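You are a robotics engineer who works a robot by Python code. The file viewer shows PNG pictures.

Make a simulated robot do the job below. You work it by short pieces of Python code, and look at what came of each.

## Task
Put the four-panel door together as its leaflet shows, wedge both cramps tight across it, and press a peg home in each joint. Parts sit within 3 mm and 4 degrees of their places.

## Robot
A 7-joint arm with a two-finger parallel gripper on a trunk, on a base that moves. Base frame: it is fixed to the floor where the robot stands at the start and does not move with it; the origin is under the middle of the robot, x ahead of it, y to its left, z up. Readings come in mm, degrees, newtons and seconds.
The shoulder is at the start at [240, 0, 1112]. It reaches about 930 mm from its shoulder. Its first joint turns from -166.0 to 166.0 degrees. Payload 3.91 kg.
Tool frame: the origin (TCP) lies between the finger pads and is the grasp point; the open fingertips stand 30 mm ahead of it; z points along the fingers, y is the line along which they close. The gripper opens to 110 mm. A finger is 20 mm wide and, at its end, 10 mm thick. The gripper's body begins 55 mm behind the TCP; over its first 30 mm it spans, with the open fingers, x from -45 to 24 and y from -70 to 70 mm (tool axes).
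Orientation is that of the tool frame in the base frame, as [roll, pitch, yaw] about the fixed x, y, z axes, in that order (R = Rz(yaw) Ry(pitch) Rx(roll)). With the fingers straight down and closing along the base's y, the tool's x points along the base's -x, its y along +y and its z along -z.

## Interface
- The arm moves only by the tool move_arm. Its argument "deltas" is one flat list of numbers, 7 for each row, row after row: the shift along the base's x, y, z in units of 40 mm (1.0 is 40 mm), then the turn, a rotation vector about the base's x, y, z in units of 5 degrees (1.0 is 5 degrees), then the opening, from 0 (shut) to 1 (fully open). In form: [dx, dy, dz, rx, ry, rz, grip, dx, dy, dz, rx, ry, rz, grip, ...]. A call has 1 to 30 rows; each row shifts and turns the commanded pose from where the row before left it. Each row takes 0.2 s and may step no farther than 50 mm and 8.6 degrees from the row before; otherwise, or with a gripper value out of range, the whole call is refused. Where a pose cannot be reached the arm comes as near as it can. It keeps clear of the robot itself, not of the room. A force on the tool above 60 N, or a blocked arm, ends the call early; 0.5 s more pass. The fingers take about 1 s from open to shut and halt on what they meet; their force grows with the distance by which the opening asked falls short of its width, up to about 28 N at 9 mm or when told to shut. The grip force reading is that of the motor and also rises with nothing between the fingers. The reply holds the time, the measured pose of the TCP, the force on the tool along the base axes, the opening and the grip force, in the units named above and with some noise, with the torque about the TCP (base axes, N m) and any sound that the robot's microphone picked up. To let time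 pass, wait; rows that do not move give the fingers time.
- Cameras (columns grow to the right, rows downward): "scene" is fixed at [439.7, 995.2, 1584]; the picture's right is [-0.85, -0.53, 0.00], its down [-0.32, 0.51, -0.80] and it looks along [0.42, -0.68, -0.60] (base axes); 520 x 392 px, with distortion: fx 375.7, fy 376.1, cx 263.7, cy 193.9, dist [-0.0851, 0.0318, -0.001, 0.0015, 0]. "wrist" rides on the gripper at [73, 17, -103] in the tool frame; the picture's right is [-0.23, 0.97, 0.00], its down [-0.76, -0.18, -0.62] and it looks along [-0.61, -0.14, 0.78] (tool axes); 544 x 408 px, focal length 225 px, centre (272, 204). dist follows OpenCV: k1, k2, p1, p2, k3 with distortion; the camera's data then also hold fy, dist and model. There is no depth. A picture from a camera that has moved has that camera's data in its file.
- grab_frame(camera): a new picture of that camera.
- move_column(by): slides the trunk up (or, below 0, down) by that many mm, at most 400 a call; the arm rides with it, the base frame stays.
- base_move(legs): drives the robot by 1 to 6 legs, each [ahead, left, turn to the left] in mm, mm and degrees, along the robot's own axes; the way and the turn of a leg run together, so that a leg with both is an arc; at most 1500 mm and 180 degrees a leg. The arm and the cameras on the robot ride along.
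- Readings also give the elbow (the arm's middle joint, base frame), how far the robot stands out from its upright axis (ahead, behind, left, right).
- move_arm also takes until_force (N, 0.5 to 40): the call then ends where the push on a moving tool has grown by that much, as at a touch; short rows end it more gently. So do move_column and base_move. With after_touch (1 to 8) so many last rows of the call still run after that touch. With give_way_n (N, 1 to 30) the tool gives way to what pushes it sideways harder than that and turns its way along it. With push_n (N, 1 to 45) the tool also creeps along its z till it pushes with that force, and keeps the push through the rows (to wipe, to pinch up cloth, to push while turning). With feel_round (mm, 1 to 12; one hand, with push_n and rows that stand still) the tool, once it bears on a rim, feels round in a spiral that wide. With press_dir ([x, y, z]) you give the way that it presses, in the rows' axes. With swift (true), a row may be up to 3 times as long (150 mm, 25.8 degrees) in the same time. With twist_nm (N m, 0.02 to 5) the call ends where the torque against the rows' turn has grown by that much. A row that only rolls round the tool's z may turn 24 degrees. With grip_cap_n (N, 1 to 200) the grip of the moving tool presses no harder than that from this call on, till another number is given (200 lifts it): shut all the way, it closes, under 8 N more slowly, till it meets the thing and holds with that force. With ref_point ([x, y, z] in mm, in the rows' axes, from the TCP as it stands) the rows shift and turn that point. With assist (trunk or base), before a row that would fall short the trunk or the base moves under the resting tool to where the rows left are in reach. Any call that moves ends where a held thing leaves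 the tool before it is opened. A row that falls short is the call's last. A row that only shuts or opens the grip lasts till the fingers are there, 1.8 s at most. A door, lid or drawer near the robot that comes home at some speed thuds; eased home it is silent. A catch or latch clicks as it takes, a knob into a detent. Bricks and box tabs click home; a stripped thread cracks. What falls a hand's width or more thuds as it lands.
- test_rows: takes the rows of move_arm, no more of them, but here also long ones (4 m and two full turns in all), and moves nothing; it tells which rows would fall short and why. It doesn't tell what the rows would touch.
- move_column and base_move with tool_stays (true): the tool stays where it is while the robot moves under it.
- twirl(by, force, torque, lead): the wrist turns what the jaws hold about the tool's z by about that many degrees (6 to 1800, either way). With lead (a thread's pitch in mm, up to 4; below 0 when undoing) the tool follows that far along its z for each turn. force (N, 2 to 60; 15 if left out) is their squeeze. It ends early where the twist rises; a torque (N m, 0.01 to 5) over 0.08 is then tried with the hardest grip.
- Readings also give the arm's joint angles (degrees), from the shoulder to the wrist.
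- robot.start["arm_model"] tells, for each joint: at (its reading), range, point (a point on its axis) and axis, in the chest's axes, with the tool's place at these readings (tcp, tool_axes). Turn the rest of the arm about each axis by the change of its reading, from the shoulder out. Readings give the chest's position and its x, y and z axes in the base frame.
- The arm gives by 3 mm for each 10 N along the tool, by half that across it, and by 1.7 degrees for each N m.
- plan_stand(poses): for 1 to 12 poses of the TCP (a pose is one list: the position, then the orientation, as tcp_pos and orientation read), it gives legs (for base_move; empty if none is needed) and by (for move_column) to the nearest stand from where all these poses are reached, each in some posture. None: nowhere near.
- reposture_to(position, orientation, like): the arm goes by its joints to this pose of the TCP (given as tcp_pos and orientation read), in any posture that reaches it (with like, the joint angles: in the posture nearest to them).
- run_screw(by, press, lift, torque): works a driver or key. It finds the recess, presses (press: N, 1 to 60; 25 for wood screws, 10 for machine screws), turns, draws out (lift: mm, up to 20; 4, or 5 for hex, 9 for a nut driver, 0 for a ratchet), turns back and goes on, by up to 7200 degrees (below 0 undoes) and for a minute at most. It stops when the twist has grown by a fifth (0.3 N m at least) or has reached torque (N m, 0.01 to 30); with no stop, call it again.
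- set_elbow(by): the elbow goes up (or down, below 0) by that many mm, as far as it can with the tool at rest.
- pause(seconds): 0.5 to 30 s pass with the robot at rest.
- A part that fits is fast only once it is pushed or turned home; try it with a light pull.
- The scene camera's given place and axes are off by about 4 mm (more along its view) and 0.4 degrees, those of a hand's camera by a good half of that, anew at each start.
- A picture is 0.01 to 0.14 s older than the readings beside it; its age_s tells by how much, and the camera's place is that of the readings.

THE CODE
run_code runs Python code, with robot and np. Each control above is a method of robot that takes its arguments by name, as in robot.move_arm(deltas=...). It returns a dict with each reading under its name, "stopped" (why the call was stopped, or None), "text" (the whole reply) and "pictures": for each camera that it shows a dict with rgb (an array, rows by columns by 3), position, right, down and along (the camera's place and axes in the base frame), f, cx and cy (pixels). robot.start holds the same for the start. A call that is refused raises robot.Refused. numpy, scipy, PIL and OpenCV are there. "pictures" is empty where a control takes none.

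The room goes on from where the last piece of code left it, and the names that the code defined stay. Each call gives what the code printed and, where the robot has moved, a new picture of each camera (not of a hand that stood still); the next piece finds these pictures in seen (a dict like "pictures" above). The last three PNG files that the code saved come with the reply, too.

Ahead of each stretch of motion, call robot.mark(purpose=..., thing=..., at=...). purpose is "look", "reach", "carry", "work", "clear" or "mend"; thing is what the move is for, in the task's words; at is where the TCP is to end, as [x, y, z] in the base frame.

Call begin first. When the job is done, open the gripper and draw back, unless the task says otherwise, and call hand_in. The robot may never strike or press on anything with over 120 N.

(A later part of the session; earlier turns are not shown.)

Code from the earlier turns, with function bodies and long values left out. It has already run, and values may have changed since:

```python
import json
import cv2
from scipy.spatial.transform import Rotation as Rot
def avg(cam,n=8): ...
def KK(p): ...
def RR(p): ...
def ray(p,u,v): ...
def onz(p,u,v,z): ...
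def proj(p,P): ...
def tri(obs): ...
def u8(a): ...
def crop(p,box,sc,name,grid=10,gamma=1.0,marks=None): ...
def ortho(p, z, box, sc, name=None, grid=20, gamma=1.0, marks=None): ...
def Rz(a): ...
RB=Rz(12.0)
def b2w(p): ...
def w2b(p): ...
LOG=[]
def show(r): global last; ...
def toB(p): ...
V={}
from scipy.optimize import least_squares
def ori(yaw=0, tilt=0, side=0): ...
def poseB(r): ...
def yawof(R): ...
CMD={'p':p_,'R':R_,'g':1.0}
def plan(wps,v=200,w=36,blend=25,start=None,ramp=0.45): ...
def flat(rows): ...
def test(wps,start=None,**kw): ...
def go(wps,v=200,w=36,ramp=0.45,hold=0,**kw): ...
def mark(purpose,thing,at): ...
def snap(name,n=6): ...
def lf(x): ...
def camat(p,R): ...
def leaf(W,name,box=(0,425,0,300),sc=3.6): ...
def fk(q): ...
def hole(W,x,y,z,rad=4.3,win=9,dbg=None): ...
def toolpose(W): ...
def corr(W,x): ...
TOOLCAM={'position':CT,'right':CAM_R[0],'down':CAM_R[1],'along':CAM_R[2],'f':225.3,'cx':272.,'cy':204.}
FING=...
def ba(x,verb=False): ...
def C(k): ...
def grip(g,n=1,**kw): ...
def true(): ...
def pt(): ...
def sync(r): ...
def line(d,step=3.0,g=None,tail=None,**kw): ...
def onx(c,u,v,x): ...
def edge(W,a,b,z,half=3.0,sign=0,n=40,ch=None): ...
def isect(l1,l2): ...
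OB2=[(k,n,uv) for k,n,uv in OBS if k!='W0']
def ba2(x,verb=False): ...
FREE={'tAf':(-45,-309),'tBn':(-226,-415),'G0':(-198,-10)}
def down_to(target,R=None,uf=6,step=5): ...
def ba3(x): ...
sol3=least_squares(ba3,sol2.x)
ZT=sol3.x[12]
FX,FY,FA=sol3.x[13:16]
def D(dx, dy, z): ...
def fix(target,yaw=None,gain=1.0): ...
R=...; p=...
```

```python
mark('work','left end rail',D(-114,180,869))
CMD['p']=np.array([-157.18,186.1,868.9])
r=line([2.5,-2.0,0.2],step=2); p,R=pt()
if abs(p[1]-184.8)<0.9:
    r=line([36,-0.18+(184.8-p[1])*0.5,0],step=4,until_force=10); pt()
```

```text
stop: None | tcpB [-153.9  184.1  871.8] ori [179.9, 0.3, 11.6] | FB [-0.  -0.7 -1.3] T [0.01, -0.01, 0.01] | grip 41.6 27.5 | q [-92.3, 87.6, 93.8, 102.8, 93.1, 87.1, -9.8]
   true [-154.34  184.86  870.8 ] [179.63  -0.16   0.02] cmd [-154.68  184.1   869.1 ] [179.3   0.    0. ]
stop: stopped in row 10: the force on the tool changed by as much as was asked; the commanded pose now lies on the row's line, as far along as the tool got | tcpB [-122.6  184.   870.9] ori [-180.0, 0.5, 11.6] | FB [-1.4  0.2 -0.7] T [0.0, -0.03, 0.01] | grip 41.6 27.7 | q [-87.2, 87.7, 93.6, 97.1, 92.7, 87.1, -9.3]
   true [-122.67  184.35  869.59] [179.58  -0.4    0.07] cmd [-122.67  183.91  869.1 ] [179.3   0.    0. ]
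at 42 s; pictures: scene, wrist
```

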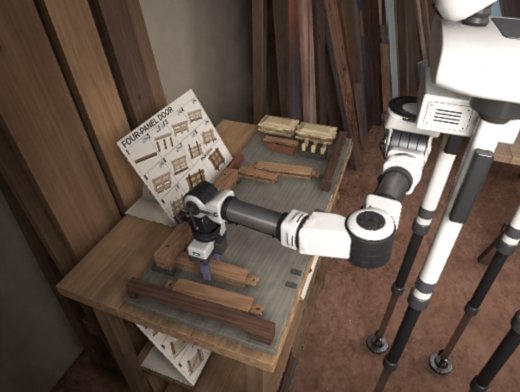

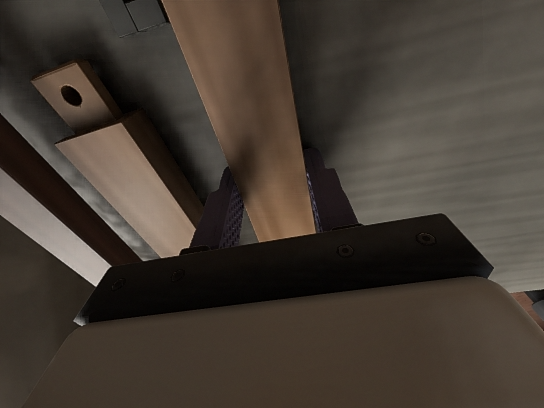

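```python
W=snap('W13'); V['S2']=toB(avg('scene',10))
ortho(C('W13'),ZT,(-200,0,140,400),5,'a.png',grid=20,gamma=0.6)
def plane_line(k1,e1,k2,e2,z):
    # two image lines (given as points at height z) -> 3D line
    Ns=[];ds=[]
    for k,e in ((k1,e1),(k2,e2)):
        o=C(k)['position']; n=np.cross(np.r_[e[0],z]-o,np.r_[e[1],z]-o); n/=np.linalg.norm(n); Ns.append(n); ds.append(n@o)
    return [np.linalg.solve(np.array(Ns+[[1,0,0]]),np.array(ds+[x])).round(2) for x in (-110,-200)]
e1=edge(C('W11'),(-105,330.5),(-205,331),ZT); e2=edge(C('S0'),(-80,287),(-240,287.5),ZT,half=5); e3=edge(C('W11'),(-85,303.5),(-205,304),ZT)
print(e1,e2,e3); print(plane_line('W11',e1,'S0',e2,ZT))
print(C('W11')['position'],C('W12')['position'],C('W13')['position'])
print(edge(C('W12'),(-105,333),(-200,333),ZT,half=4),edge(C('W12'),(-85,303.5),(-200,304),ZT))
crop(V['S2'],(110,220,290,360),8,'b.png',grid=0,gamma=0.8)
```

```text
(array([-104.99897587,  330.70482521]), array([-204.99900046,  331.19990849]), 0.003882239411814481) (array([-79.99376767, 288.99434662]), array([-240.00929215,  284.52651291]), 0.29583340757874954) (array([-85.00014437, 303.46535033]), array([-204.99913942,  304.2065401 ]), 0.026669352499448285)
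[array([-110.  ,  302.17,  882.1 ]), array([-200.  ,  300.64,  883.58])]
[-81.68904186 166.68631901 982.37013505] [-80.62314693 169.30409482 973.97403145] [-46.4441676  166.53159617 973.96273391]
(array([-105.        ,  332.17611964]), array([-200.        ,  332.34861052]), 0.023462940811774025) (array([-84.99982097, 303.54117726]), array([-200.00076609,  303.82379946]), 0.027540047596545467)
at 42 s; pictures: a.png, b.png
```

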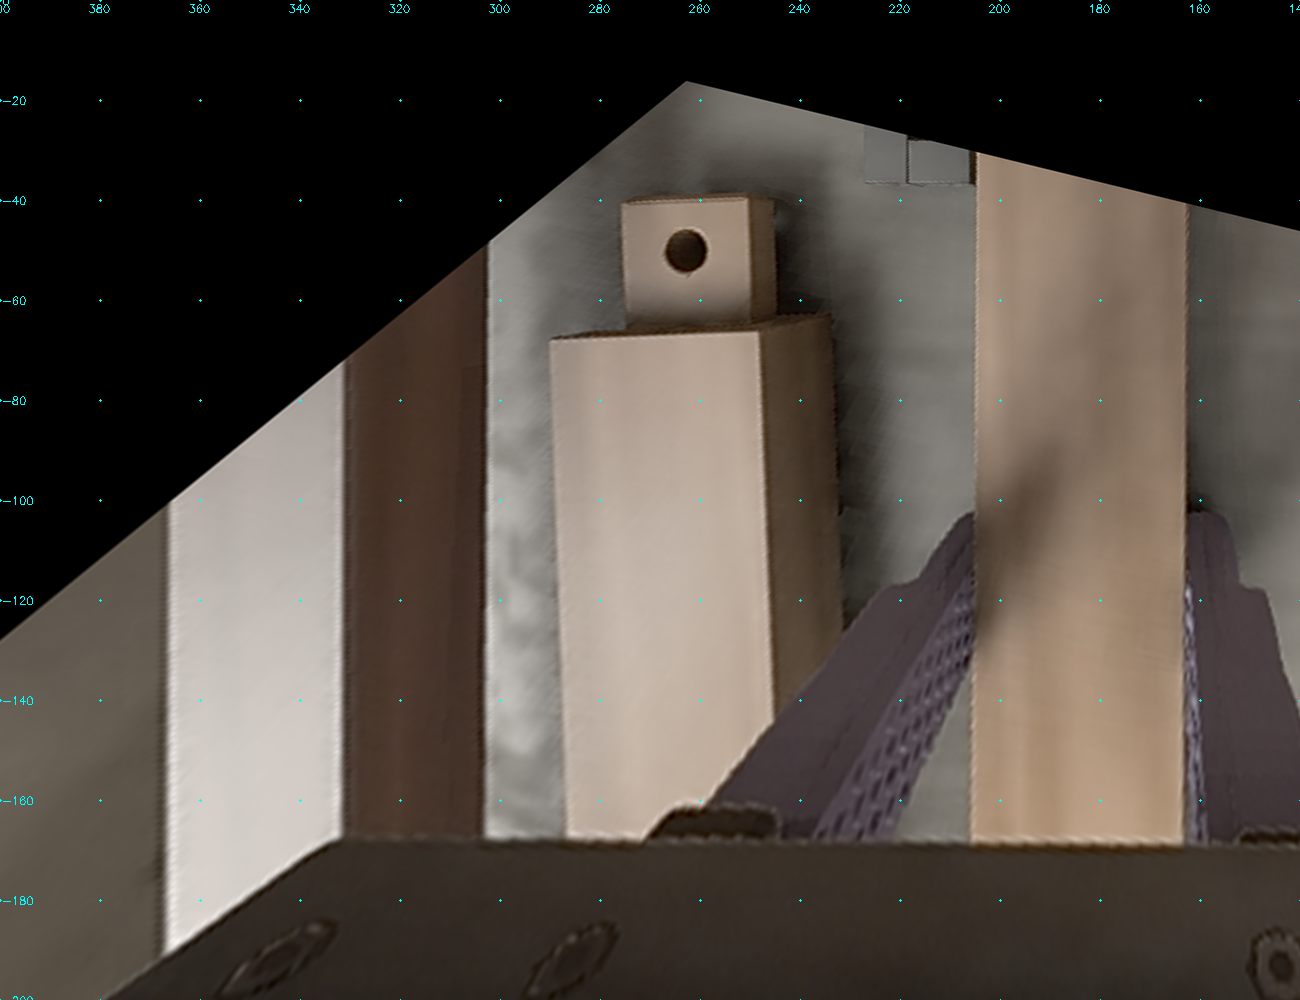

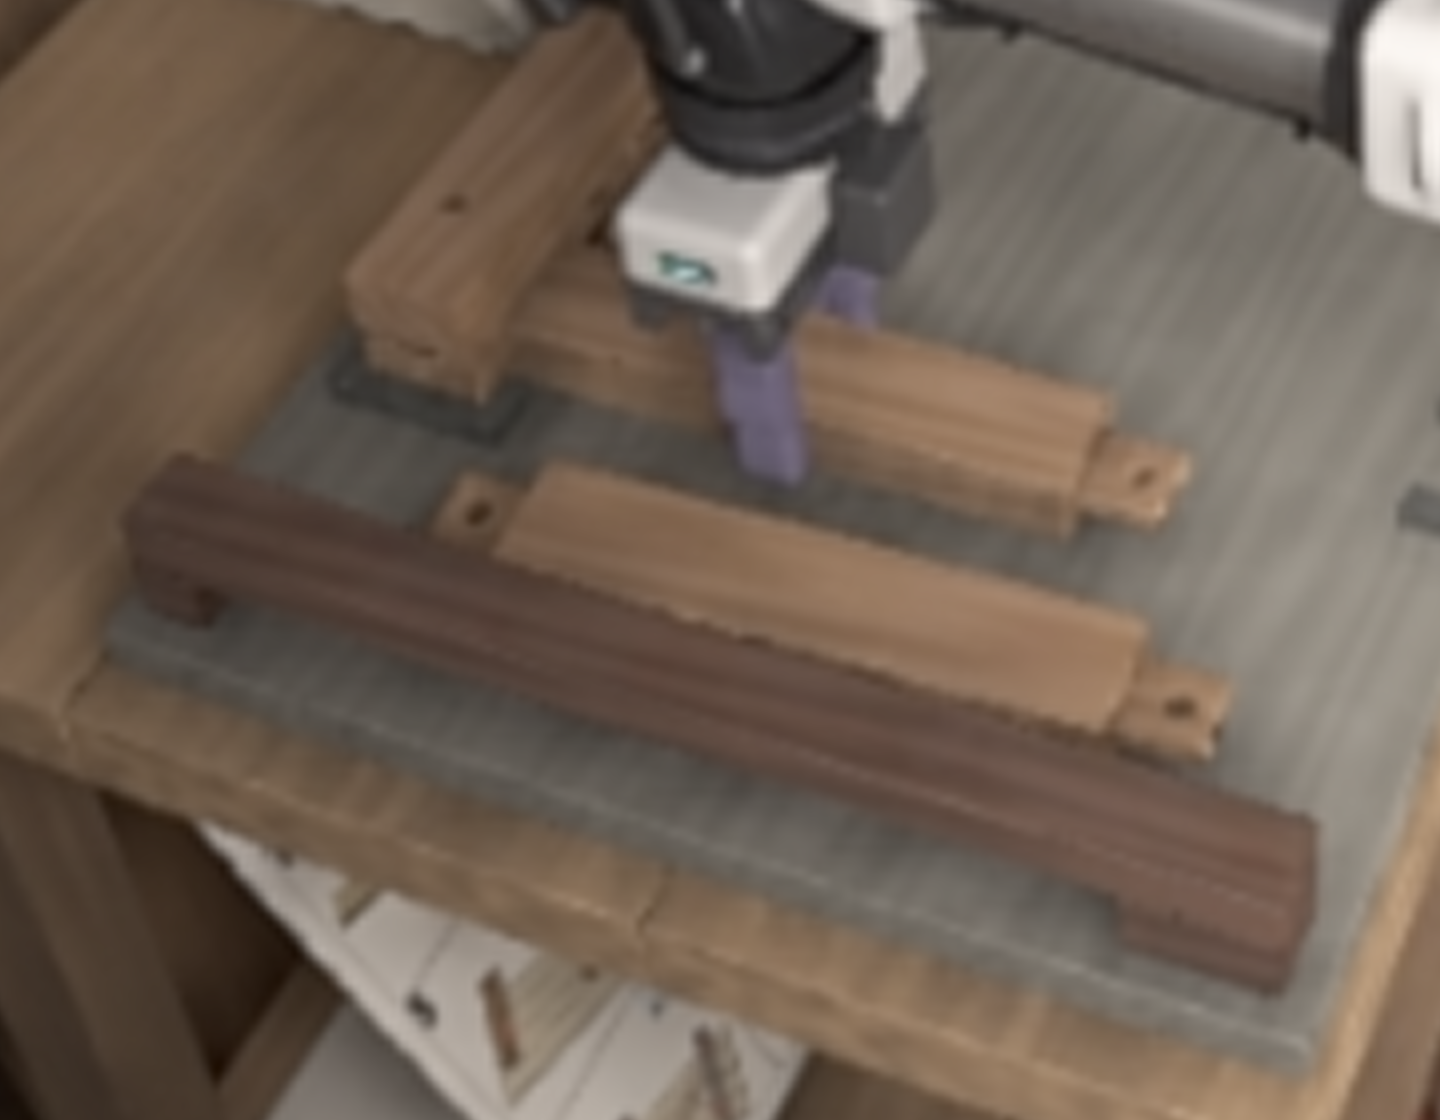

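```python
mark('clear','left end rail',[-123,184,898])
r=grip(0.48)
mark('reach','right end rail',[-165,260,870])
r=go([([-123,184,901],None,None,110),([-160,258,903],ori(181.8),0.43),([-165.5,266.0,896],None,0.43,80)],v=150,ramp=0.35); p,R=pt()
W=snap('W14'); c=C('W14')
l=edge(c,(-85,289.5),(-145,287.5),ZT); r_=edge(c,(-90,247.5),(-145,245.5),ZT); print(l,r_)
ortho(c,ZT,(-240,-40,140,400),5,'a.png',grid=20,gamma=0.6)
```

```text
stop: None | tcpB [-122.1  184.5  871.7] ori [-179.9, 0.1, 11.5] | FB [-0.4 -0.2  0.4] T [-0.01, -0.01, 0.01] | grip 52.5 0.0 | q [-87.3, 87.6, 93.6, 97.3, 92.9, 86.7, -9.3]
stop: None | tcpB [-164.8  264.6  898.9] ori [179.8, 0.2, 13.9] | FB [ 0.5 -0.5  0.1] T [0.02, 0.0, 0.0] | grip 47.6 0.1 | q [-93.7, 89.9, 91.7, 91.5, 90.0, 88.5, 0.7]
   err [ 0.7 -1.4  2.9] ypr [-178.1   -0.2    0.2] rows 7
   true [-163.96  265.54  897.24] [-178.16   -0.08    0.21] cmd [-165.5  266.   896. ] [-178.2    0.     0. ]
(array([-84.98694266, 289.10827976]), array([-144.97941667,  286.88250018]), 0.04909785510146922) (array([-89.97422483, 246.79118279]), array([-144.97248153,  244.74324217]), 0.03819208577899863)
at 45 s; pictures: scene, wrist, a.png
```

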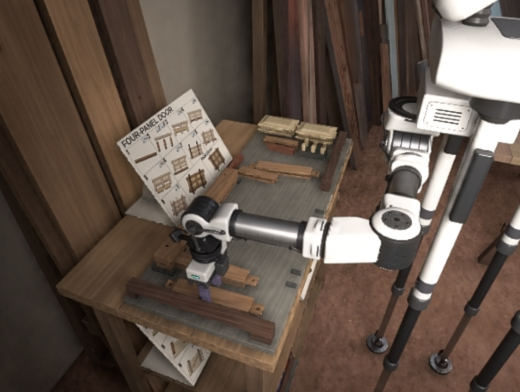

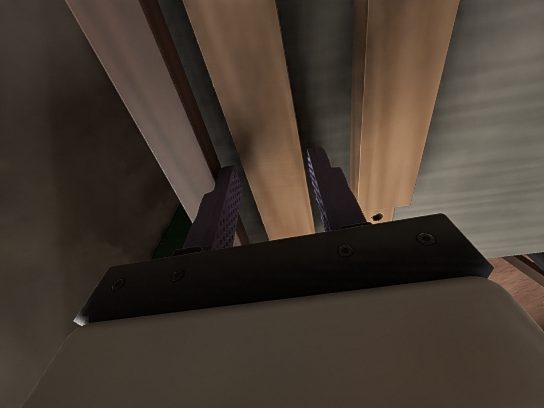

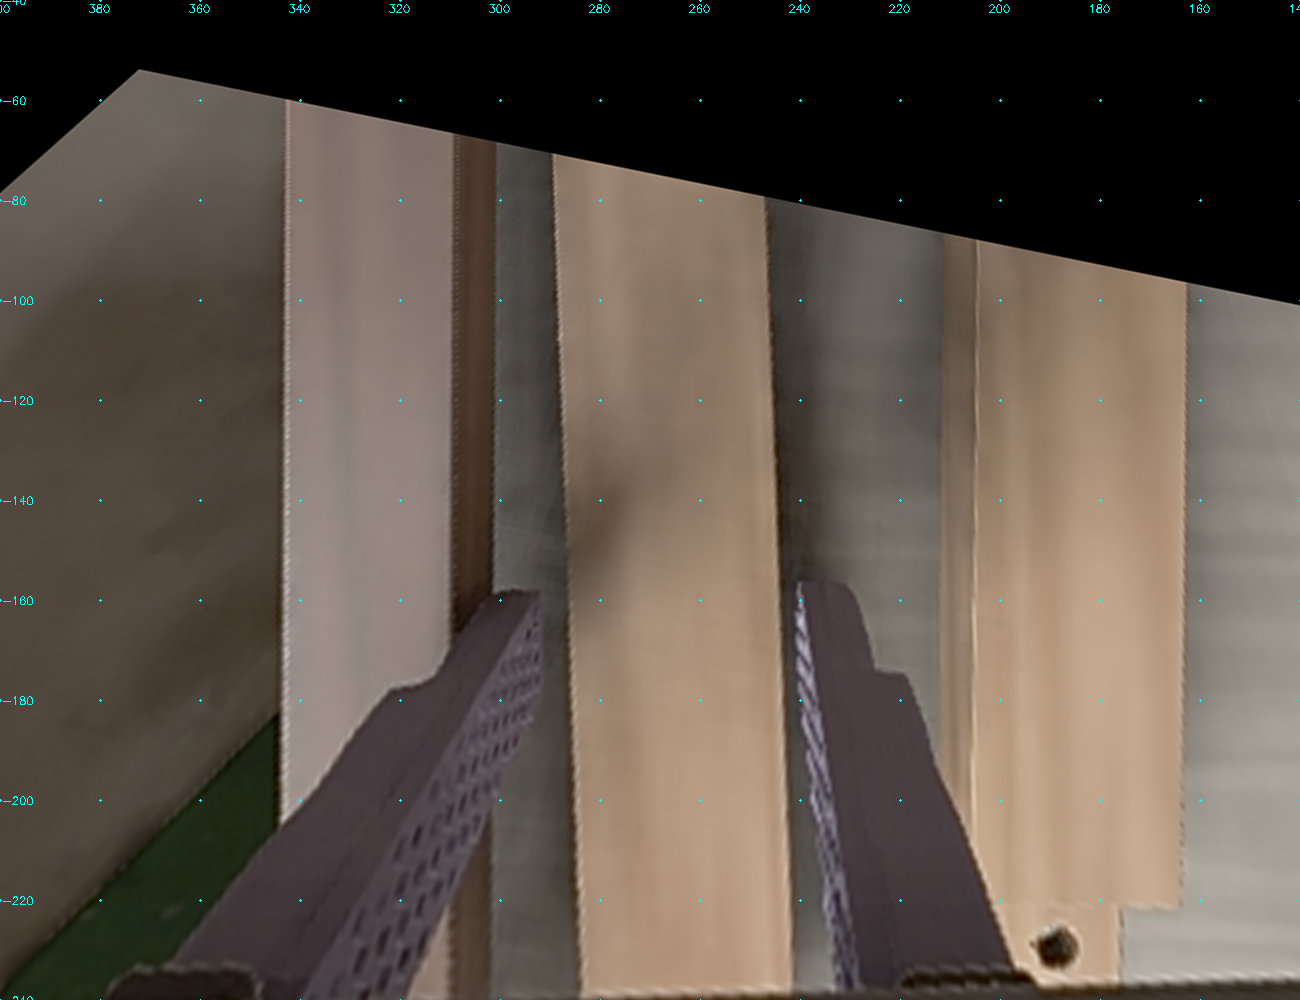

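```python
def rel(steps,g=None,**kw):
    g=CMD['g'] if g is None else g
    rows=[list(RB@np.array(s[:3],float)/40)+[0,0,0,s[3] if len(s)>3 else g] for s in steps]
    r=robot.move_arm(deltas=flat(rows),**kw); CMD['g']=rows[-1][6]
    if r['stopped']: CMD['p']=true()[0]
    else: CMD['p']=CMD['p']+np.sum([s[:3] for s in steps],0)
    show(r); return r
r=rel([(0,0,-5),(0,0,-4.5),(0,-3.5,-0.7),(0,-3.5,-1.3),(0,0,-3),(0,0,-4.5),(0,0,-4.5),(0,0,-3.5)],until_force=6); pt()
if not r['stopped']:
    r=grip(0.0); pg,Rg=pt(); W=snap('W15')
```

```text
stop: None | tcpB [-164.2  259.1  870.6] ori [179.8, 0.2, 13.9] | FB [ 0.2 -0.6  0.2] T [-0.01, -0.01, 0.01] | grip 47.6 0.0 | q [-93.6, 88.1, 93.8, 92.4, 92.0, 86.4, -0.3]
   true [-163.75  259.08  871.47] [-178.17   -0.1     0.19] cmd [-165.5  259.   869. ] [-178.2    0.     0. ]
stop: None | tcpB [-164.3  259.2  870.7] ori [179.8, 0.1, 13.9] | FB [ 0.2 -0.1  0.2] T [0.02, -0.08, -0.01] | grip 41.3 28.1 | q [-93.7, 88.1, 93.8, 92.4, 92.0, 86.4, -0.3]
   true [-163.91  259.2   871.56] [-178.12   -0.08    0.17] cmd [-165.5  259.   869. ] [-178.2    0.     0. ]
at 48 s; pictures: scene, wrist
```

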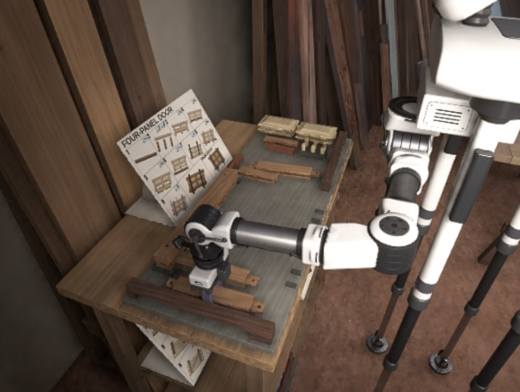

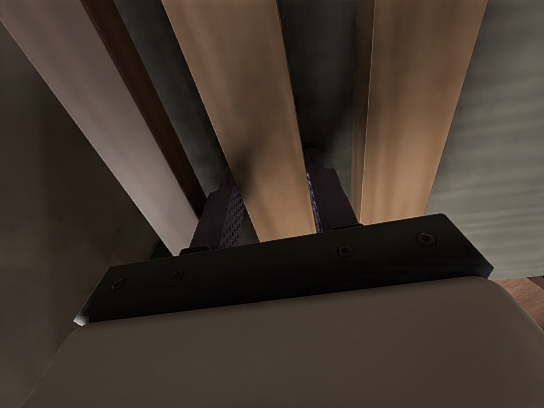

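```python
def inhand(k,z,hw=21):
    tc=dict(TOOLCAM); tc['rgb']=V[k]['rgb']; tc=C(tc)
    l=edge(tc,(75,-hw),(15,-hw),z); r_=edge(tc,(70,hw),(15,hw),z); print(k,np.round(l[:2],2).tolist(),np.round(r_[:2],2).tolist())
inhand('W15',10.4)
T=D(-16-97-36,-180.3,875); print(T)
mark('carry','right end rail',D(-113,-180,871))
wp=[([-165,258,910],None,0,110),([-164,210,920],None,0),(T+[-2,45,38],ori(180+FA),0),(T,None,0,110)]
r=go(wp,v=220); pt(); W=snap('W16')
ortho(C('W16'),ZT,(-240,-20,-380,-40),4,'a.png',grid=20,gamma=0.7)
```

```text
W15 [[75.0, -21.86], [15.0, -21.45]] [[70.0, 20.74], [15.0, 21.15]]
[-159.7210264  -175.28416155  875.        ]
stop: None | tcpB [-159.  -175.3  877.6] ori [179.8, 0.2, 12.0] | FB [-1.  -0.4 -1.4] T [0.01, 0.01, -0.03] | grip 41.3 28.3 | q [-59.8, 89.4, 95.0, 128.8, 93.4, 86.3, -68.7]
   err [0.7 0.  2.6] ypr [180.   -0.2   0.2] rows 16
   true [-158.59 -175.42  876.04] [-179.99    0.01    0.17] cmd [-159.72 -175.28  875.  ] [179.72   0.     0.  ]
at 52 s; pictures: scene, wrist, a.png
```

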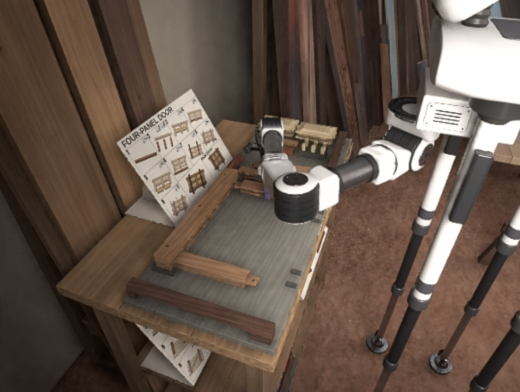

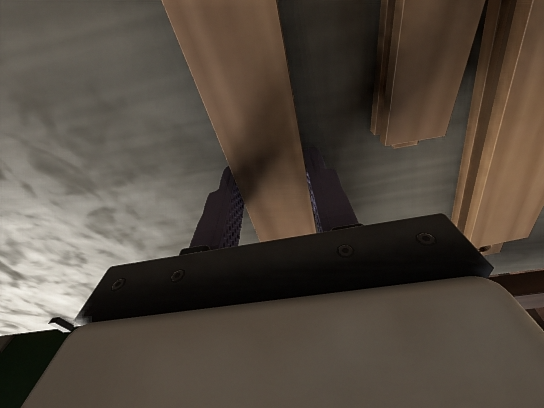

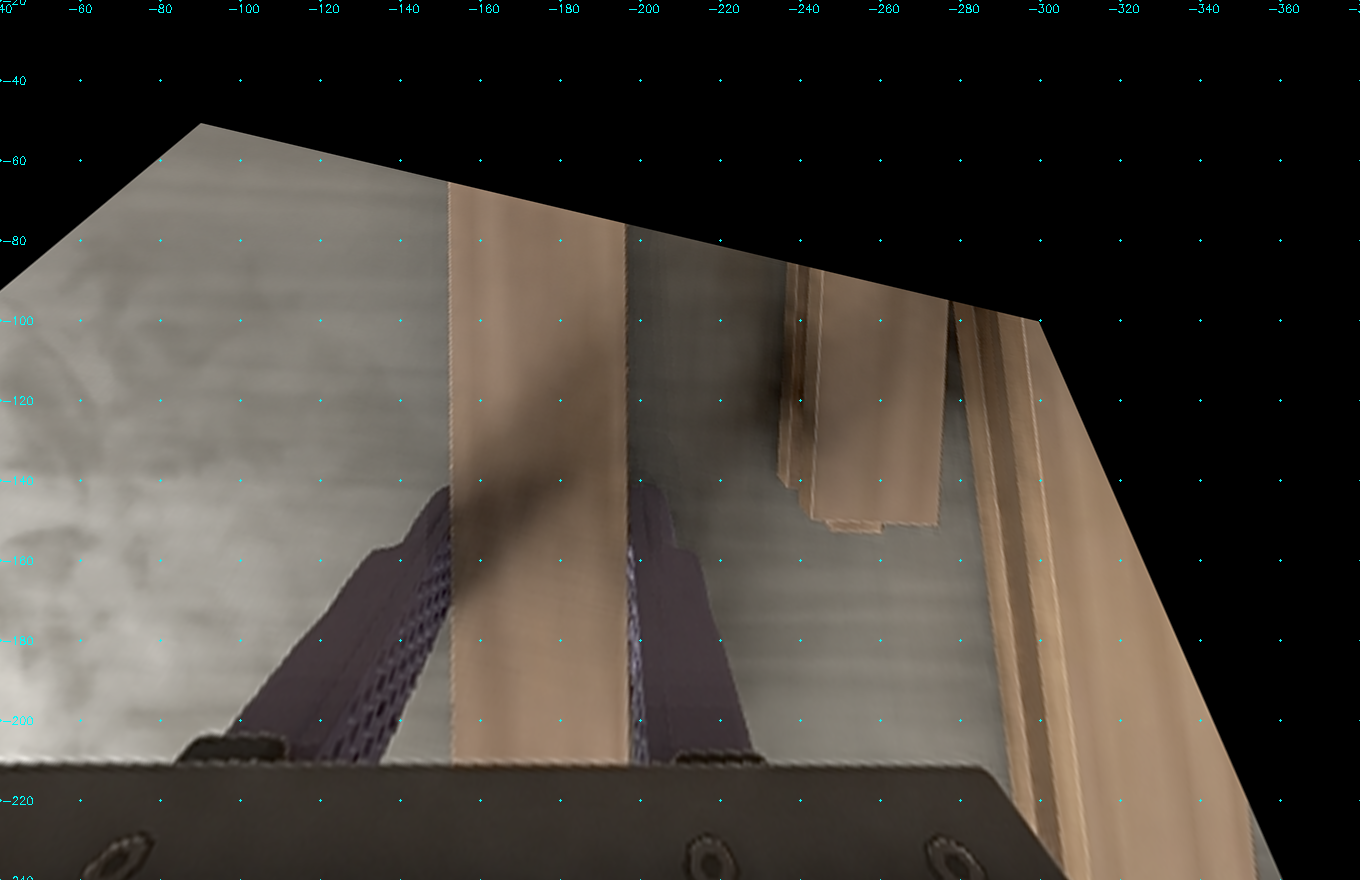

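```python
mark('work','right end rail',D(-113,-180,871))
p,R=fix(D(-145.5,-180.3,871.2),180+FA-0.4)
r=go([(p,R,None,25)],ramp=0.2); p,R=pt()
yt=D(-113,-180.3,0)[1]
if abs(p[1]-yt)<1.0 and abs(p[2]-871.2)<1.3:
    r=line([37,(yt-p[1])*0.7,0],step=4,until_force=10); pt()
```

```text
stop: None | tcpB [-156.3 -174.8  872.2] ori [179.8, 0.1, 11.5] | FB [ 0.5 -0.4 -1.2] T [0.02, 0.01, -0.01] | grip 41.3 27.6 | q [-59.5, 89.1, 95.6, 128.1, 94.0, 86.0, -67.8]
   err [1.1 0.3 2. ] ypr [179.5  -0.1   0.2] rows 3
   true [-154.63 -176.81  872.09] [179.47   0.03   0.26] cmd [-157.36 -175.17  870.16] [179.03   0.     0.  ]
at 52 s; pictures: scene, wrist
```

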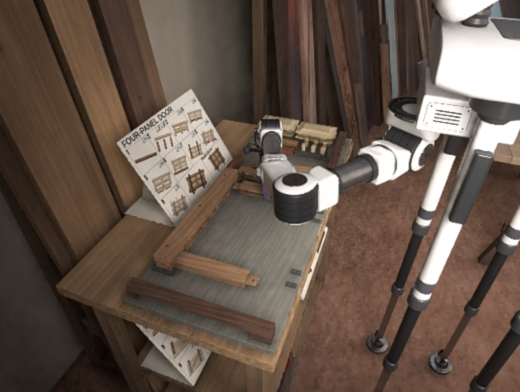

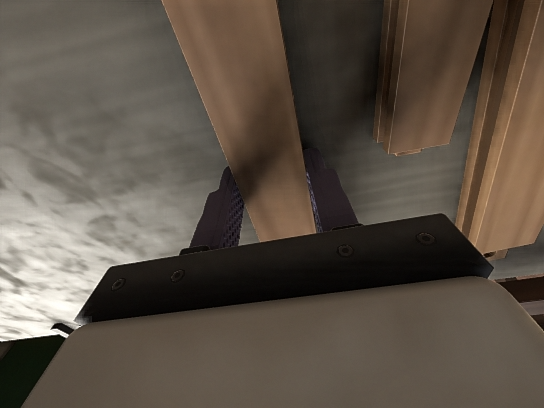

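```python
W=snap('W17')
for k in ('W16','W17'):
    c=C(k); l=edge(c,(-98,-245.3),(-145,-243.2),ZT,half=1.2); r_=edge(c,(-102,-276.7),(-147,-274.6),ZT,half=2); f=edge(c,(-150.8,-263),(-151.2,-272),ZT,half=2)
    print(k,np.round(l[:2],2).tolist(),np.round(r_[:2],2).tolist(),np.round(f[:2],2).tolist(),toolpose(V[k])[0].round(2),V[k]['pose'][0].round(2))
print(LOG[-2]);print(LOG[-1])
```

```text
W16 [[-97.98, -244.83], [-144.97, -242.62]] [[-102.0, -276.74], [-146.99, -274.35]] [[-150.96, -262.99], [-151.37, -271.99]] [-158.59 -175.42  876.04] [-159.02 -175.27  877.6 ]
W17 [[-98.05, -246.51], [-145.05, -244.38]] [[-102.09, -278.73], [-147.09, -276.47]] [[-151.15, -262.98], [-151.46, -271.99]] [-154.63 -176.81  872.09] [-156.26 -174.83  872.2 ]
t: 51.5
tcp_pos: [934.9, 149.5, 877.6]
orientation: [179.8, 0.2, 12.0]
ft_force: [-0.9, -0.6, -1.4]
wrist_torque: [0.01, 0.01, -0.03]
grip_width: 41.3
grasp_force: 28.3
joint angles: [-59.8, 89.4, 95.0, 128.8, 93.4, 86.3, -68.7]
elbow: [708.9, 432.1, 1106.8]
joints allow a turn about the tool's z of: [240.0, -100.0]
trunk travel left (down, up): [-631.0, 52.0]
robot x, y, heading: [329.1, 49.2, 12.6]
stands out: [713.0, 340.0, 357.0, 340.0]
chest position: [468.1, 77.7, 1114.0]
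chest axes: [[0.9765, 0.2153, -0.0001], [-0.2153, 0.9765, 0.0], [0.0001, 0.0, 1.0]]
t: 52.4
tcp_pos: [937.5, 150.5, 872.2]
orientation: [179.8, 0.1, 11.5]
ft_force: [0.6, -0.3, -1.2]
wrist_torque: [0.02, 0.01, -0.01]
grip_width: 41.3
grasp_force: 27.6
joint angles: [-59.5, 89.1, 95.6, 128.1, 94.0, 86.0, -67.8]
elbow: [708.9, 430.4, 1106.0]
joints allow a turn about the tool's z of: [240.0, -100.0]
trunk travel left (down, up): [-631.0, 52.0]
robot x, y, heading: [329.1, 49.2, 12.6]
stands out: [716.0, 340.0, 356.0, 340.0]
chest position: [468.1, 77.8, 1114.0]
chest axes: [[0.9765, 0.2153, -0.0001], [-0.2153, 0.9765, 0.0], [0.0001, 0.0, 1.0]]
at 52 s; pictures: none, as the robot has not moved
```

```python
# edge observations: each as two pixels on a static top edge
EDG={'A_l':((-70,-290.2),(-130,-297.5)),'A_f':((-63.6,-293),(-59.3,-328)),'A_r':((-66,-331.6),(-130,-339.4)),
     'M1_l':((-98,-244.5),(-145,-242.4)),'M1_r':((-102,-276.4),(-147,-274.2)),'M1_n':((-151.2,-263),(-151.6,-272)),'M1_f':((-13,-250),(-14.4,-276)),
     'M2_l':((-112,-491.3),(-150,-491.3)),'M2_r':((-112,-523.3),(-150,-523.3)),'M2_n':((-157,-510),(-157,-521)),
     'R_l':((-85,290),(-145,287.7)),'R_r':((-90,247.7),(-145,245.7)),'R_f':((-67.6,287),(-66.3,252))}
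USE={'W1':['A_f','A_r','M1_r','M2_r'],'W7':['A_l','A_f','A_r','M1_l','M1_r','M1_n','M1_f','M2_l','M2_r','M2_n'],'W8':['A_l','A_f','M1_l','M1_r','M2_l','M2_r'],'W9':['A_l','A_f','A_r','M1_r','M1_n','M2_l','M2_r','M2_n'],'W10':['A_l','A_f','A_r','M1_r','M1_n','M2_l','M2_n'],
     'W11':['R_l','R_r','R_f'],'W12':['R_l','R_r','R_f'],'W13':['R_l','R_r','R_f'],'W14':['R_l','R_r'],'W16':['M1_l','M1_r','M1_n'],'W17':['M1_l','M1_r','M1_n']}
EO=[];dbg=[]
for k,ns in USE.items():
    c=C(k); im=u8(255*(V[k]['rgb']/255)**0.7).copy(); im=cv2.resize(im[:270],None,fx=1.2,fy=1.2)
    for n in ns:
        a,b=EDG[n]; off=np.array([0,-1.8]) if k=='W17' else np.zeros(2)
        e=edge(c,np.array(a)+off,np.array(b)+off,ZT,half=1.7 if n in('M1_l','M2_l') else 2.5)
        uv=proj(c,[np.r_[e[0],ZT],np.r_[e[1],ZT]]); EO.append((k,n,uv))
        print(k,n,np.round(e[0],1),np.round(e[1],1),round(e[2],2))
```

```text
W1 A_f [ -65.1 -293.2] [ -61.6 -328.3] 0.42
W1 A_r [ -65.9 -332.4] [-129.9 -340.2] 0.06
W1 M1_r [-102. -276.] [-147.  -274.7] 0.05
W1 M2_r [-112.  -523.1] [-150.  -523.1] 0.13
W7 A_l [ -70.  -290.3] [-130.  -297.9] 0.04
W7 A_f [ -63.8 -293. ] [ -59.4 -328. ] 0.03
W7 A_r [ -66. -332.] [-129.9 -340. ] 0.06
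W7 M1_l [ -98. -244.] [-145.  -242.5] 0.16
W7 M1_r [-102.  -275.6] [-147.  -273.8] 0.03
W7 M1_n [-151.2 -263. ] [-153.1 -271.9] 0.19
W7 M1_f [ -13.9 -250. ] [ -14.9 -276. ] 0.06
W7 M2_l [-112.  -489.6] [-150.  -490.7] 0.18
W7 M2_r [-112.  -522.1] [-150.  -521.9] 0.13
W7 M2_n [-156.2 -510. ] [-156.2 -521. ] 0.18
W8 A_l [ -70.1 -289.7] [-130.1 -297.1] 0.05
W8 A_f [ -64.7 -293.1] [ -60.4 -328.1] 0.0
W8 M1_l [ -97.9 -242.9] [-144.9 -241.2] 0.16
W8 M1_r [-101.9 -274.6] [-146.9 -272.8] 0.03
W8 M2_l [-112.  -491.2] [-150.  -491.2] 0.12
W8 M2_r [-112.  -523.3] [-150. -523.] 0.04
W9 A_l [ -70.1 -289.7] [-130.1 -297. ] 0.02
W9 A_f [ -63.4 -293. ] [ -59.1 -328. ] 0.01
W9 A_r [ -66.  -331.5] [-130.  -339.5] 0.03
W9 M1_r [-101.9 -274.3] [-146.9 -272.4] 0.03
W9 M1_n [-153.1 -262.9] [-153.2 -271.9] 0.08
W9 M2_l [-112. -491.] [-150.  -490.7] 0.03
W9 M2_r [-112.  -523.1] [-150.  -522.7] 0.03
W9 M2_n [-157.1 -510. ] [-157.2 -521. ] 0.08
W10 A_l [ -70.3 -287.9] [-130.3 -295. ] 0.06
W10 A_f [ -64.1 -293.1] [ -59.9 -328.1] 0.06
W10 A_r [ -66.3 -329.5] [-130.2 -337.4] 0.02
W10 M1_r [-101.9 -274.4] [-147.1 -276.8] 0.2
W10 M1_n [-153.2 -262.9] [-153.7 -271.9] 0.24
W10 M2_l [-112.  -491.2] [-150. -491.] 0.02
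W10 M2_n [-159.1 -510. ] [-159.1 -521. ] 0.07
W11 R_l [-85.  290.5] [-145.   288.3] 0.02
W11 R_r [-90. 248.] [-145.   245.9] 0.03
W11 R_f [-67.6 287. ] [-66.2 252. ] 0.02
W12 R_l [-85.  290.6] [-145.   288.2] 0.02
W12 R_r [-90.  248.5] [-145.   246.3] 0.03
W12 R_f [-67.8 287. ] [-66.3 252. ] 0.03
W13 R_l [-85.  289.6] [-145.   287.4] 0.02
W13 R_r [-90.  247.5] [-145.   245.4] 0.03
W13 R_f [-67.7 287. ] [-66.4 252. ] 0.01
W14 R_l [-85.  289.1] [-145.   286.9] 0.04
W14 R_r [-90.  246.8] [-145.   244.7] 0.04
W16 M1_l [ -98.  -244.8] [-145.  -242.6] 0.03
W16 M1_r [-102.  -276.7] [-147.  -274.4] 0.02
W16 M1_n [-151. -263.] [-151.4 -272. ] 0.14
W17 M1_l [ -98.  -246.7] [-145.  -244.4] 0.04
W17 M1_r [-102.  -278.9] [-147.  -276.4] 0.03
W17 M1_n [-151.2 -264.8] [-151.5 -273.8] 0.14
at 52 s; pictures: none, as the robot has not moved
```

```python
EO=[e for e in EO if (e[0],e[1]) not in [('W10','M1_r'),('W7','M1_n'),('W7','M2_l'),('W1','A_f'),('W17','M1_n'),('W16','M1_n'),('W10','M1_n'),('W9','M1_n')]]
P,uv=hole(C('W8'),-45.6,-307.9,852); OB2.append(('W8','tAf',uv))
KS=sorted({o[0] for o in OB2 if o[0][0]=='W'}|{e[0] for e in EO},key=lambda s:int(s[1:])); EN=sorted({e[1] for e in EO})
def mount(cw):
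    return corr(TOOLCAM,cw)
def camfrom(p,R,cw,rgb=None):
    m=mount(cw); M=RR(m)@R.T
    return {'position':p+R@m['position'],'right':M[0],'down':M[1],'along':M[2],'f':225.3,'cx':271.5,'cy':203.5,'rgb':rgb}
def Rmean(k):
    return Rot.from_matrix(np.array([V[k]['pose'][1],toolpose(V[k])[1]])).mean().as_matrix()
RM={k:Rmean(k) for k in KS}
def ba4(x,st=0.8,sc=0.8,verb=False):
    cw=x[:6];cs=x[6:12]; zt,Fx,Fy,Fa,Lx,Ly,La,sp,fa,fb,fz,z2=x[12:24]
    pts={}
    for n,(X,Y,A) in {'F':(Fx,Fy,Fa),'L':(Lx,Ly,La)}.items():
        for s_,m in (('0',0),('+',1),('-',-1)):
            pts[n+s_]=np.array([X-m*sp*np.sin(np.radians(A)),Y+m*sp*np.cos(np.radians(A)),zt])
    for i,n in enumerate(FREE): pts[n]=np.r_[x[24+2*i:26+2*i],z2 if n[0]=='t' else zt]
    i0=30; dc=x[i0:i0+3]; i0+=3; res=[]; cams={}
    for k in KS:
        d=x[i0:i0+3]; w=x[i0+3:i0+6]; i0+=6
        p=V[k]['pose'][0]+d; R=Rot.from_rotvec(np.radians(w)).as_matrix()@RM[k]; cams[k]=camfrom(p,R,cw)
        ec=p-(toolpose(V[k])[0]+R@dc)
        if verb: print(k,'real-tcp',d.round(2),'real-cam',ec.round(2),'rot',w.round(2))
        res+=list(d/st)+list(ec/sc)+list(w/0.07)
    cams['S0']=corr(V['S0'],cs)
    for k,n,uv in OB2: res+=list((proj(cams[k],pts[n])[0]-uv)/0.3)
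    for k,n,uv in EO:
        j=i0+2*EN.index(n); a,b=np.array(EDG[n]); u=(b-a)/np.linalg.norm(b-a); nn=np.array([-u[1],u[0]])
        q=proj(cams[k],[np.r_[a+nn*x[j],zt],np.r_[b+nn*x[j+1],zt]]); t=(q[1]-q[0])/np.linalg.norm(q[1]-q[0]); m=np.array([-t[1],t[0]])
        res+=list((uv-q[0])@m/0.35)
    c=mount(cw)
    for w,sx,sy,uv in FING: res+=list((proj(c,[fa*sx,sy*(w/2+fb),fz])[0]-uv-0.5)/0.8)
    res+=list(cw[:3]/2)+list(cw[3:]/0.25)+list(cs[:3]/3.5)+list(cs[3:]/0.3)+[(fa-10)/1.5,fb/1,(fz-30)/0.7,(zt-z2-8)/1,(sp-180)/0.2]+list(dc/1)
    res+=list((pts['G0']-pts['L0'])[:2]/np.array([1.0,1.0]))
    return np.array(res)
x0=np.r_[sol3.x,np.zeros(3+6*len(KS)+2*len(EN))]
sol4=least_squares(ba4,x0,loss='soft_l1',f_scale=2); ba4(sol4.x,verb=True); print(sol4.x[:33].round(2),sol4.cost)
print(np.sqrt(np.diag(np.linalg.inv(sol4.jac.T@sol4.jac)))[:33].round(2))
```

```text
W1 real-tcp [-0.66  0.37 -0.56] real-cam [ 0.58 -0.08 -0.01] rot [ 0.03  0.01 -0.01]
W3 real-tcp [-0.9  -0.17  0.13] real-cam [-0.12  1.18  0.45] rot [0.02 0.02 0.02]
W4 real-tcp [-0.89  0.39  1.09] real-cam [ 1.04 -0.21  0.09] rot [ 0.   -0.02 -0.01]
W5 real-tcp [-0.53 -0.44 -0.08] real-cam [1.23 0.76 0.5 ] rot [ 0. -0. -0.]
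W7 real-tcp [-0.29 -0.   -0.28] real-cam [ 0.43 -0.08  1.11] rot [-0.    0.   -0.03]
W8 real-tcp [-0.5  -0.26 -1.32] real-cam [0.67 0.52 0.1 ] rot [-0.01 -0.01 -0.01]
W9 real-tcp [-1.39 -0.57 -0.73] real-cam [ 0.17 -0.15  0.36] rot [-0.05  0.01  0.02]
W10 real-tcp [ 0.14 -0.38  0.35] real-cam [ 1.11 -1.01 -0.73] rot [ 0.04 -0.01  0.01]
W11 real-tcp [-0.67 -0.68  0.27] real-cam [ 0.35  0.17 -0.83] rot [-0.01 -0.    0.01]
W12 real-tcp [0.09 0.47 0.36] real-cam [ 0.39 -0.8   0.17] rot [ 0.02 -0.   -0.01]
W13 real-tcp [-0.17  0.54  0.19] real-cam [-0.01 -0.09  0.29] rot [ 0.01 -0.01  0.01]
W14 real-tcp [ 0.33  0.78 -0.51] real-cam [-0.35 -0.41 -0.05] rot [ 0.    0.01 -0.01]
W16 real-tcp [ 0.15 -0.03 -0.18] real-cam [-0.16 -0.18  0.17] rot [0. 0. 0.]
W17 real-tcp [ 0.77 -0.53  0.33] real-cam [-0.74  1.15 -0.77] rot [0.01 0.01 0.01]
[  -0.61   -1.47   -2.53   -0.03   -0.07   -0.07    0.55    2.39    0.12    0.02   -0.24    0.08  862.93   -9.67    5.38   -0.18 -196.53   -9.27   -3.83
  179.8     9.74    0.88   29.98  854.73  -46.21 -308.2  -226.81 -415.26 -197.14   -9.86   -0.13   -0.29   -1.21] 38.05086920101799
[0.32 0.53 1.   0.1  0.09 0.08 2.86 2.84 2.71 0.15 0.15 0.19 1.04 0.69 0.58 0.19 0.55 0.53 0.18 0.21 0.23 0.35 0.67 1.04 0.5  0.49 0.6  0.47 0.62 0.64 0.31
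 0.3  0.31]
at 52 s; pictures: none, as the robot has not moved
```

```python
CW=sol4.x[:6].copy(); CS=sol4.x[6:12].copy(); ZT=862.6; FX,FY,FA=-9.7,5.0,-0.2; DC=sol4.x[30:33].copy()
def best(W,pose):
    pc,Rc=toolpose(W); R=Rot.from_matrix(np.array([pose[1],Rc])).mean().as_matrix()
    return 0.5*(pose[0]+pc+R@DC),R
def C(k):
    W=V[k] if isinstance(k,str) else k
    if 'dist' in W: return corr(W,CS)
    p,R=best(W,W['pose']); return camfrom(p+W.get('adj',np.zeros(3)),R,CW,W['rgb'])
def true():
    W=toB(robot.grab_frame(camera='wrist')['pictures']['wrist']); return best(W,poseB(last))
def inhand(k,z,hw=21):
    tc=mount(CW); tc=dict(tc); tc['rgb']=V[k]['rgb']; tc['cx']=271.5; tc['cy']=203.5
    l=edge(tc,(75,-hw),(15,-hw),z); r_=edge(tc,(70,hw),(15,hw),z); print(k,np.round(l[:2],2).tolist(),np.round(r_[:2],2).tolist())
CMD['p']=CMD['p']+np.array([0.9,0.2,2.0])
inhand('W17',9.3); inhand('W12',8.2); pt()
r=rel([(1,0.4,-0.8)]+[(4,0,0)]*9,until_force=10); pt()
```

```text
W17 [[75.0, -21.48], [15.0, -21.02]] [[70.0, 20.26], [15.0, 20.96]]
W12 [[75.0, -21.16], [15.0, -20.87]] [[70.0, 20.57], [15.0, 20.97]]
   true [-155.51 -175.67  872.75] [179.48  -0.04   0.23] cmd [-156.46 -174.97  872.16] [179.03   0.     0.  ]
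stop: stopped in row 10: the force on the tool changed by as much as was asked; the commanded pose now lies on the row's line, as far along as the tool got | tcpB [-123.5 -175.7  870.8] ori [180.0, 0.4, 11.5] | FB [-0.8  1.3  1. ] T [-0.03, -0.03, 0.04] | grip 41.3 28.0 | q [-56.6, 89.2, 95.5, 121.9, 93.3, 85.9, -64.5]
   true [-123.83 -175.69  870.9 ] [179.48  -0.32   0.04] cmd [-140.2  -175.28  871.6 ] [179.03   0.     0.  ]
at 55 s; pictures: scene, wrist
```

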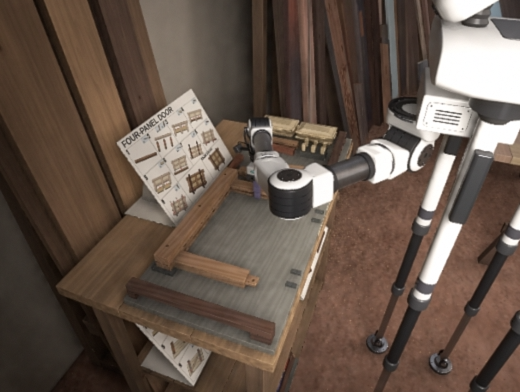

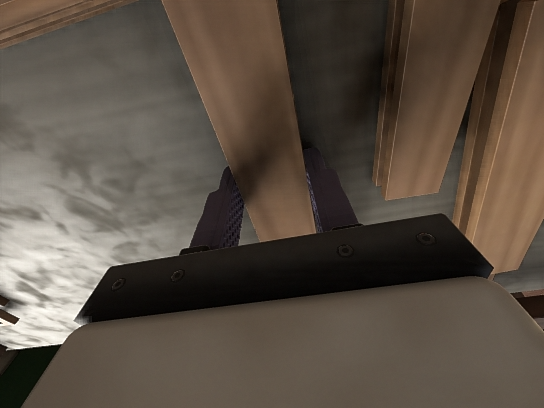

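```python
def rel(steps,g=None,**kw):
    g=CMD['g'] if g is None else g
    rows=[list(RB@np.array(s[:3],float)/40)+[0,0,0,s[3] if len(s)>3 else g] for s in steps]
    r=robot.move_arm(deltas=flat(rows),**kw); CMD['g']=rows[-1][6]; show(r)
    if r['stopped']:
        p=true()[0]; pts=CMD['p']+np.vstack([[0,0,0],np.cumsum([s[:3] for s in steps],0)]); bestq=None
        for a,b in zip(pts[:-1],pts[1:]):
            L=(b-a)@(b-a); t=np.clip((p-a)@(b-a)/L,0,1) if L>0 else 0; q=a+t*(b-a)
            if bestq is None or np.linalg.norm(q-p)<np.linalg.norm(bestq-p): bestq=q
        CMD['p']=bestq
    else: CMD['p']=CMD['p']+np.sum([s[:3] for s in steps],0)
    return r
def line(d,step=3.0,g=None,**kw):
    d=np.array(d,float); n=max(1,int(np.ceil(np.linalg.norm(d)/step)))
    return rel([d/n]*n,g=g,**kw)
def go(wps,v=200,w=36,ramp=0.45,hold=0,**kw):
    rows,e=plan(wps,v=v,w=w,ramp=ramp)
    if hold: rows=np.vstack([rows]+[[0,0,0,0,0,0,e['g']]]*hold)
    for i in range(0,len(rows),30):
        r=robot.move_arm(deltas=flat(rows[i:i+30]),**kw)
        if r['stopped']: break
    show(r)
    if r['stopped']: CMD['p']=true()[0]; CMD['R']=true()[1]; CMD['g']=e['g']
    else: CMD.update(e)
    print('   rows',len(rows)); return r
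CMD['p']=np.array([-123.8,-174.6,871.4])
W=snap('W18'); ortho(C('W18'),ZT,(-200,0,-330,0),4,'b.png',grid=20,gamma=0.7)
mark('clear','right end rail',[-124,-175,900])
r=grip(0.48)
mark('reach','middle rail',[-161,-322.3,871])
r=go([([-124,-175,904],None,None,110),([-156,-305,908],ori(186.5),0.48),([-161.5,-322.3,899],ori(186.7),0.48,90)],v=190,ramp=0.35); p,R=pt()
W=snap('W19'); c=C('W19')
l=edge(c,(-85,-292),(-145,-299.3),ZT); r_=edge(c,(-90,-334.6),(-145,-341.3),ZT); print(l,r_)
ortho(c,ZT,(-240,-40,-460,-180),5,'a.png',grid=20,gamma=0.6)
```

```text
stop: None | tcpB [-122.7 -177.3  870.8] ori [-180.0, 0.3, 11.0] | FB [0.3 0.9 0. ] T [-0.01, 0.01, 0.04] | grip 52.4 0.0 | q [-56.4, 89.2, 95.5, 121.8, 93.3, 85.9, -64.1]
stop: None | tcpB [-161.2 -322.4  899.5] ori [179.9, 0.0, 18.8] | FB [ 0.3 -0.5  0.6] T [0.0, -0.01, -0.01] | grip 52.4 0.1 | q [-35.5, 90.1, 92.4, 122.4, 91.2, 87.8, -93.2]
   rows 8
   true [-161.73 -322.04  899.83] [-173.21    0.04    0.12] cmd [-161.5 -322.3  899. ] [-173.3    0.     0. ]
(array([ -85.0208852 , -291.82834084]), array([-144.99221055, -299.36402288]), 0.04682885041938094) (array([ -89.99031134, -334.67953381]), array([-144.95969066, -341.63089757]), 0.02272504842101175)
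at 58 s; pictures: scene, wrist, b.png, a.png
```

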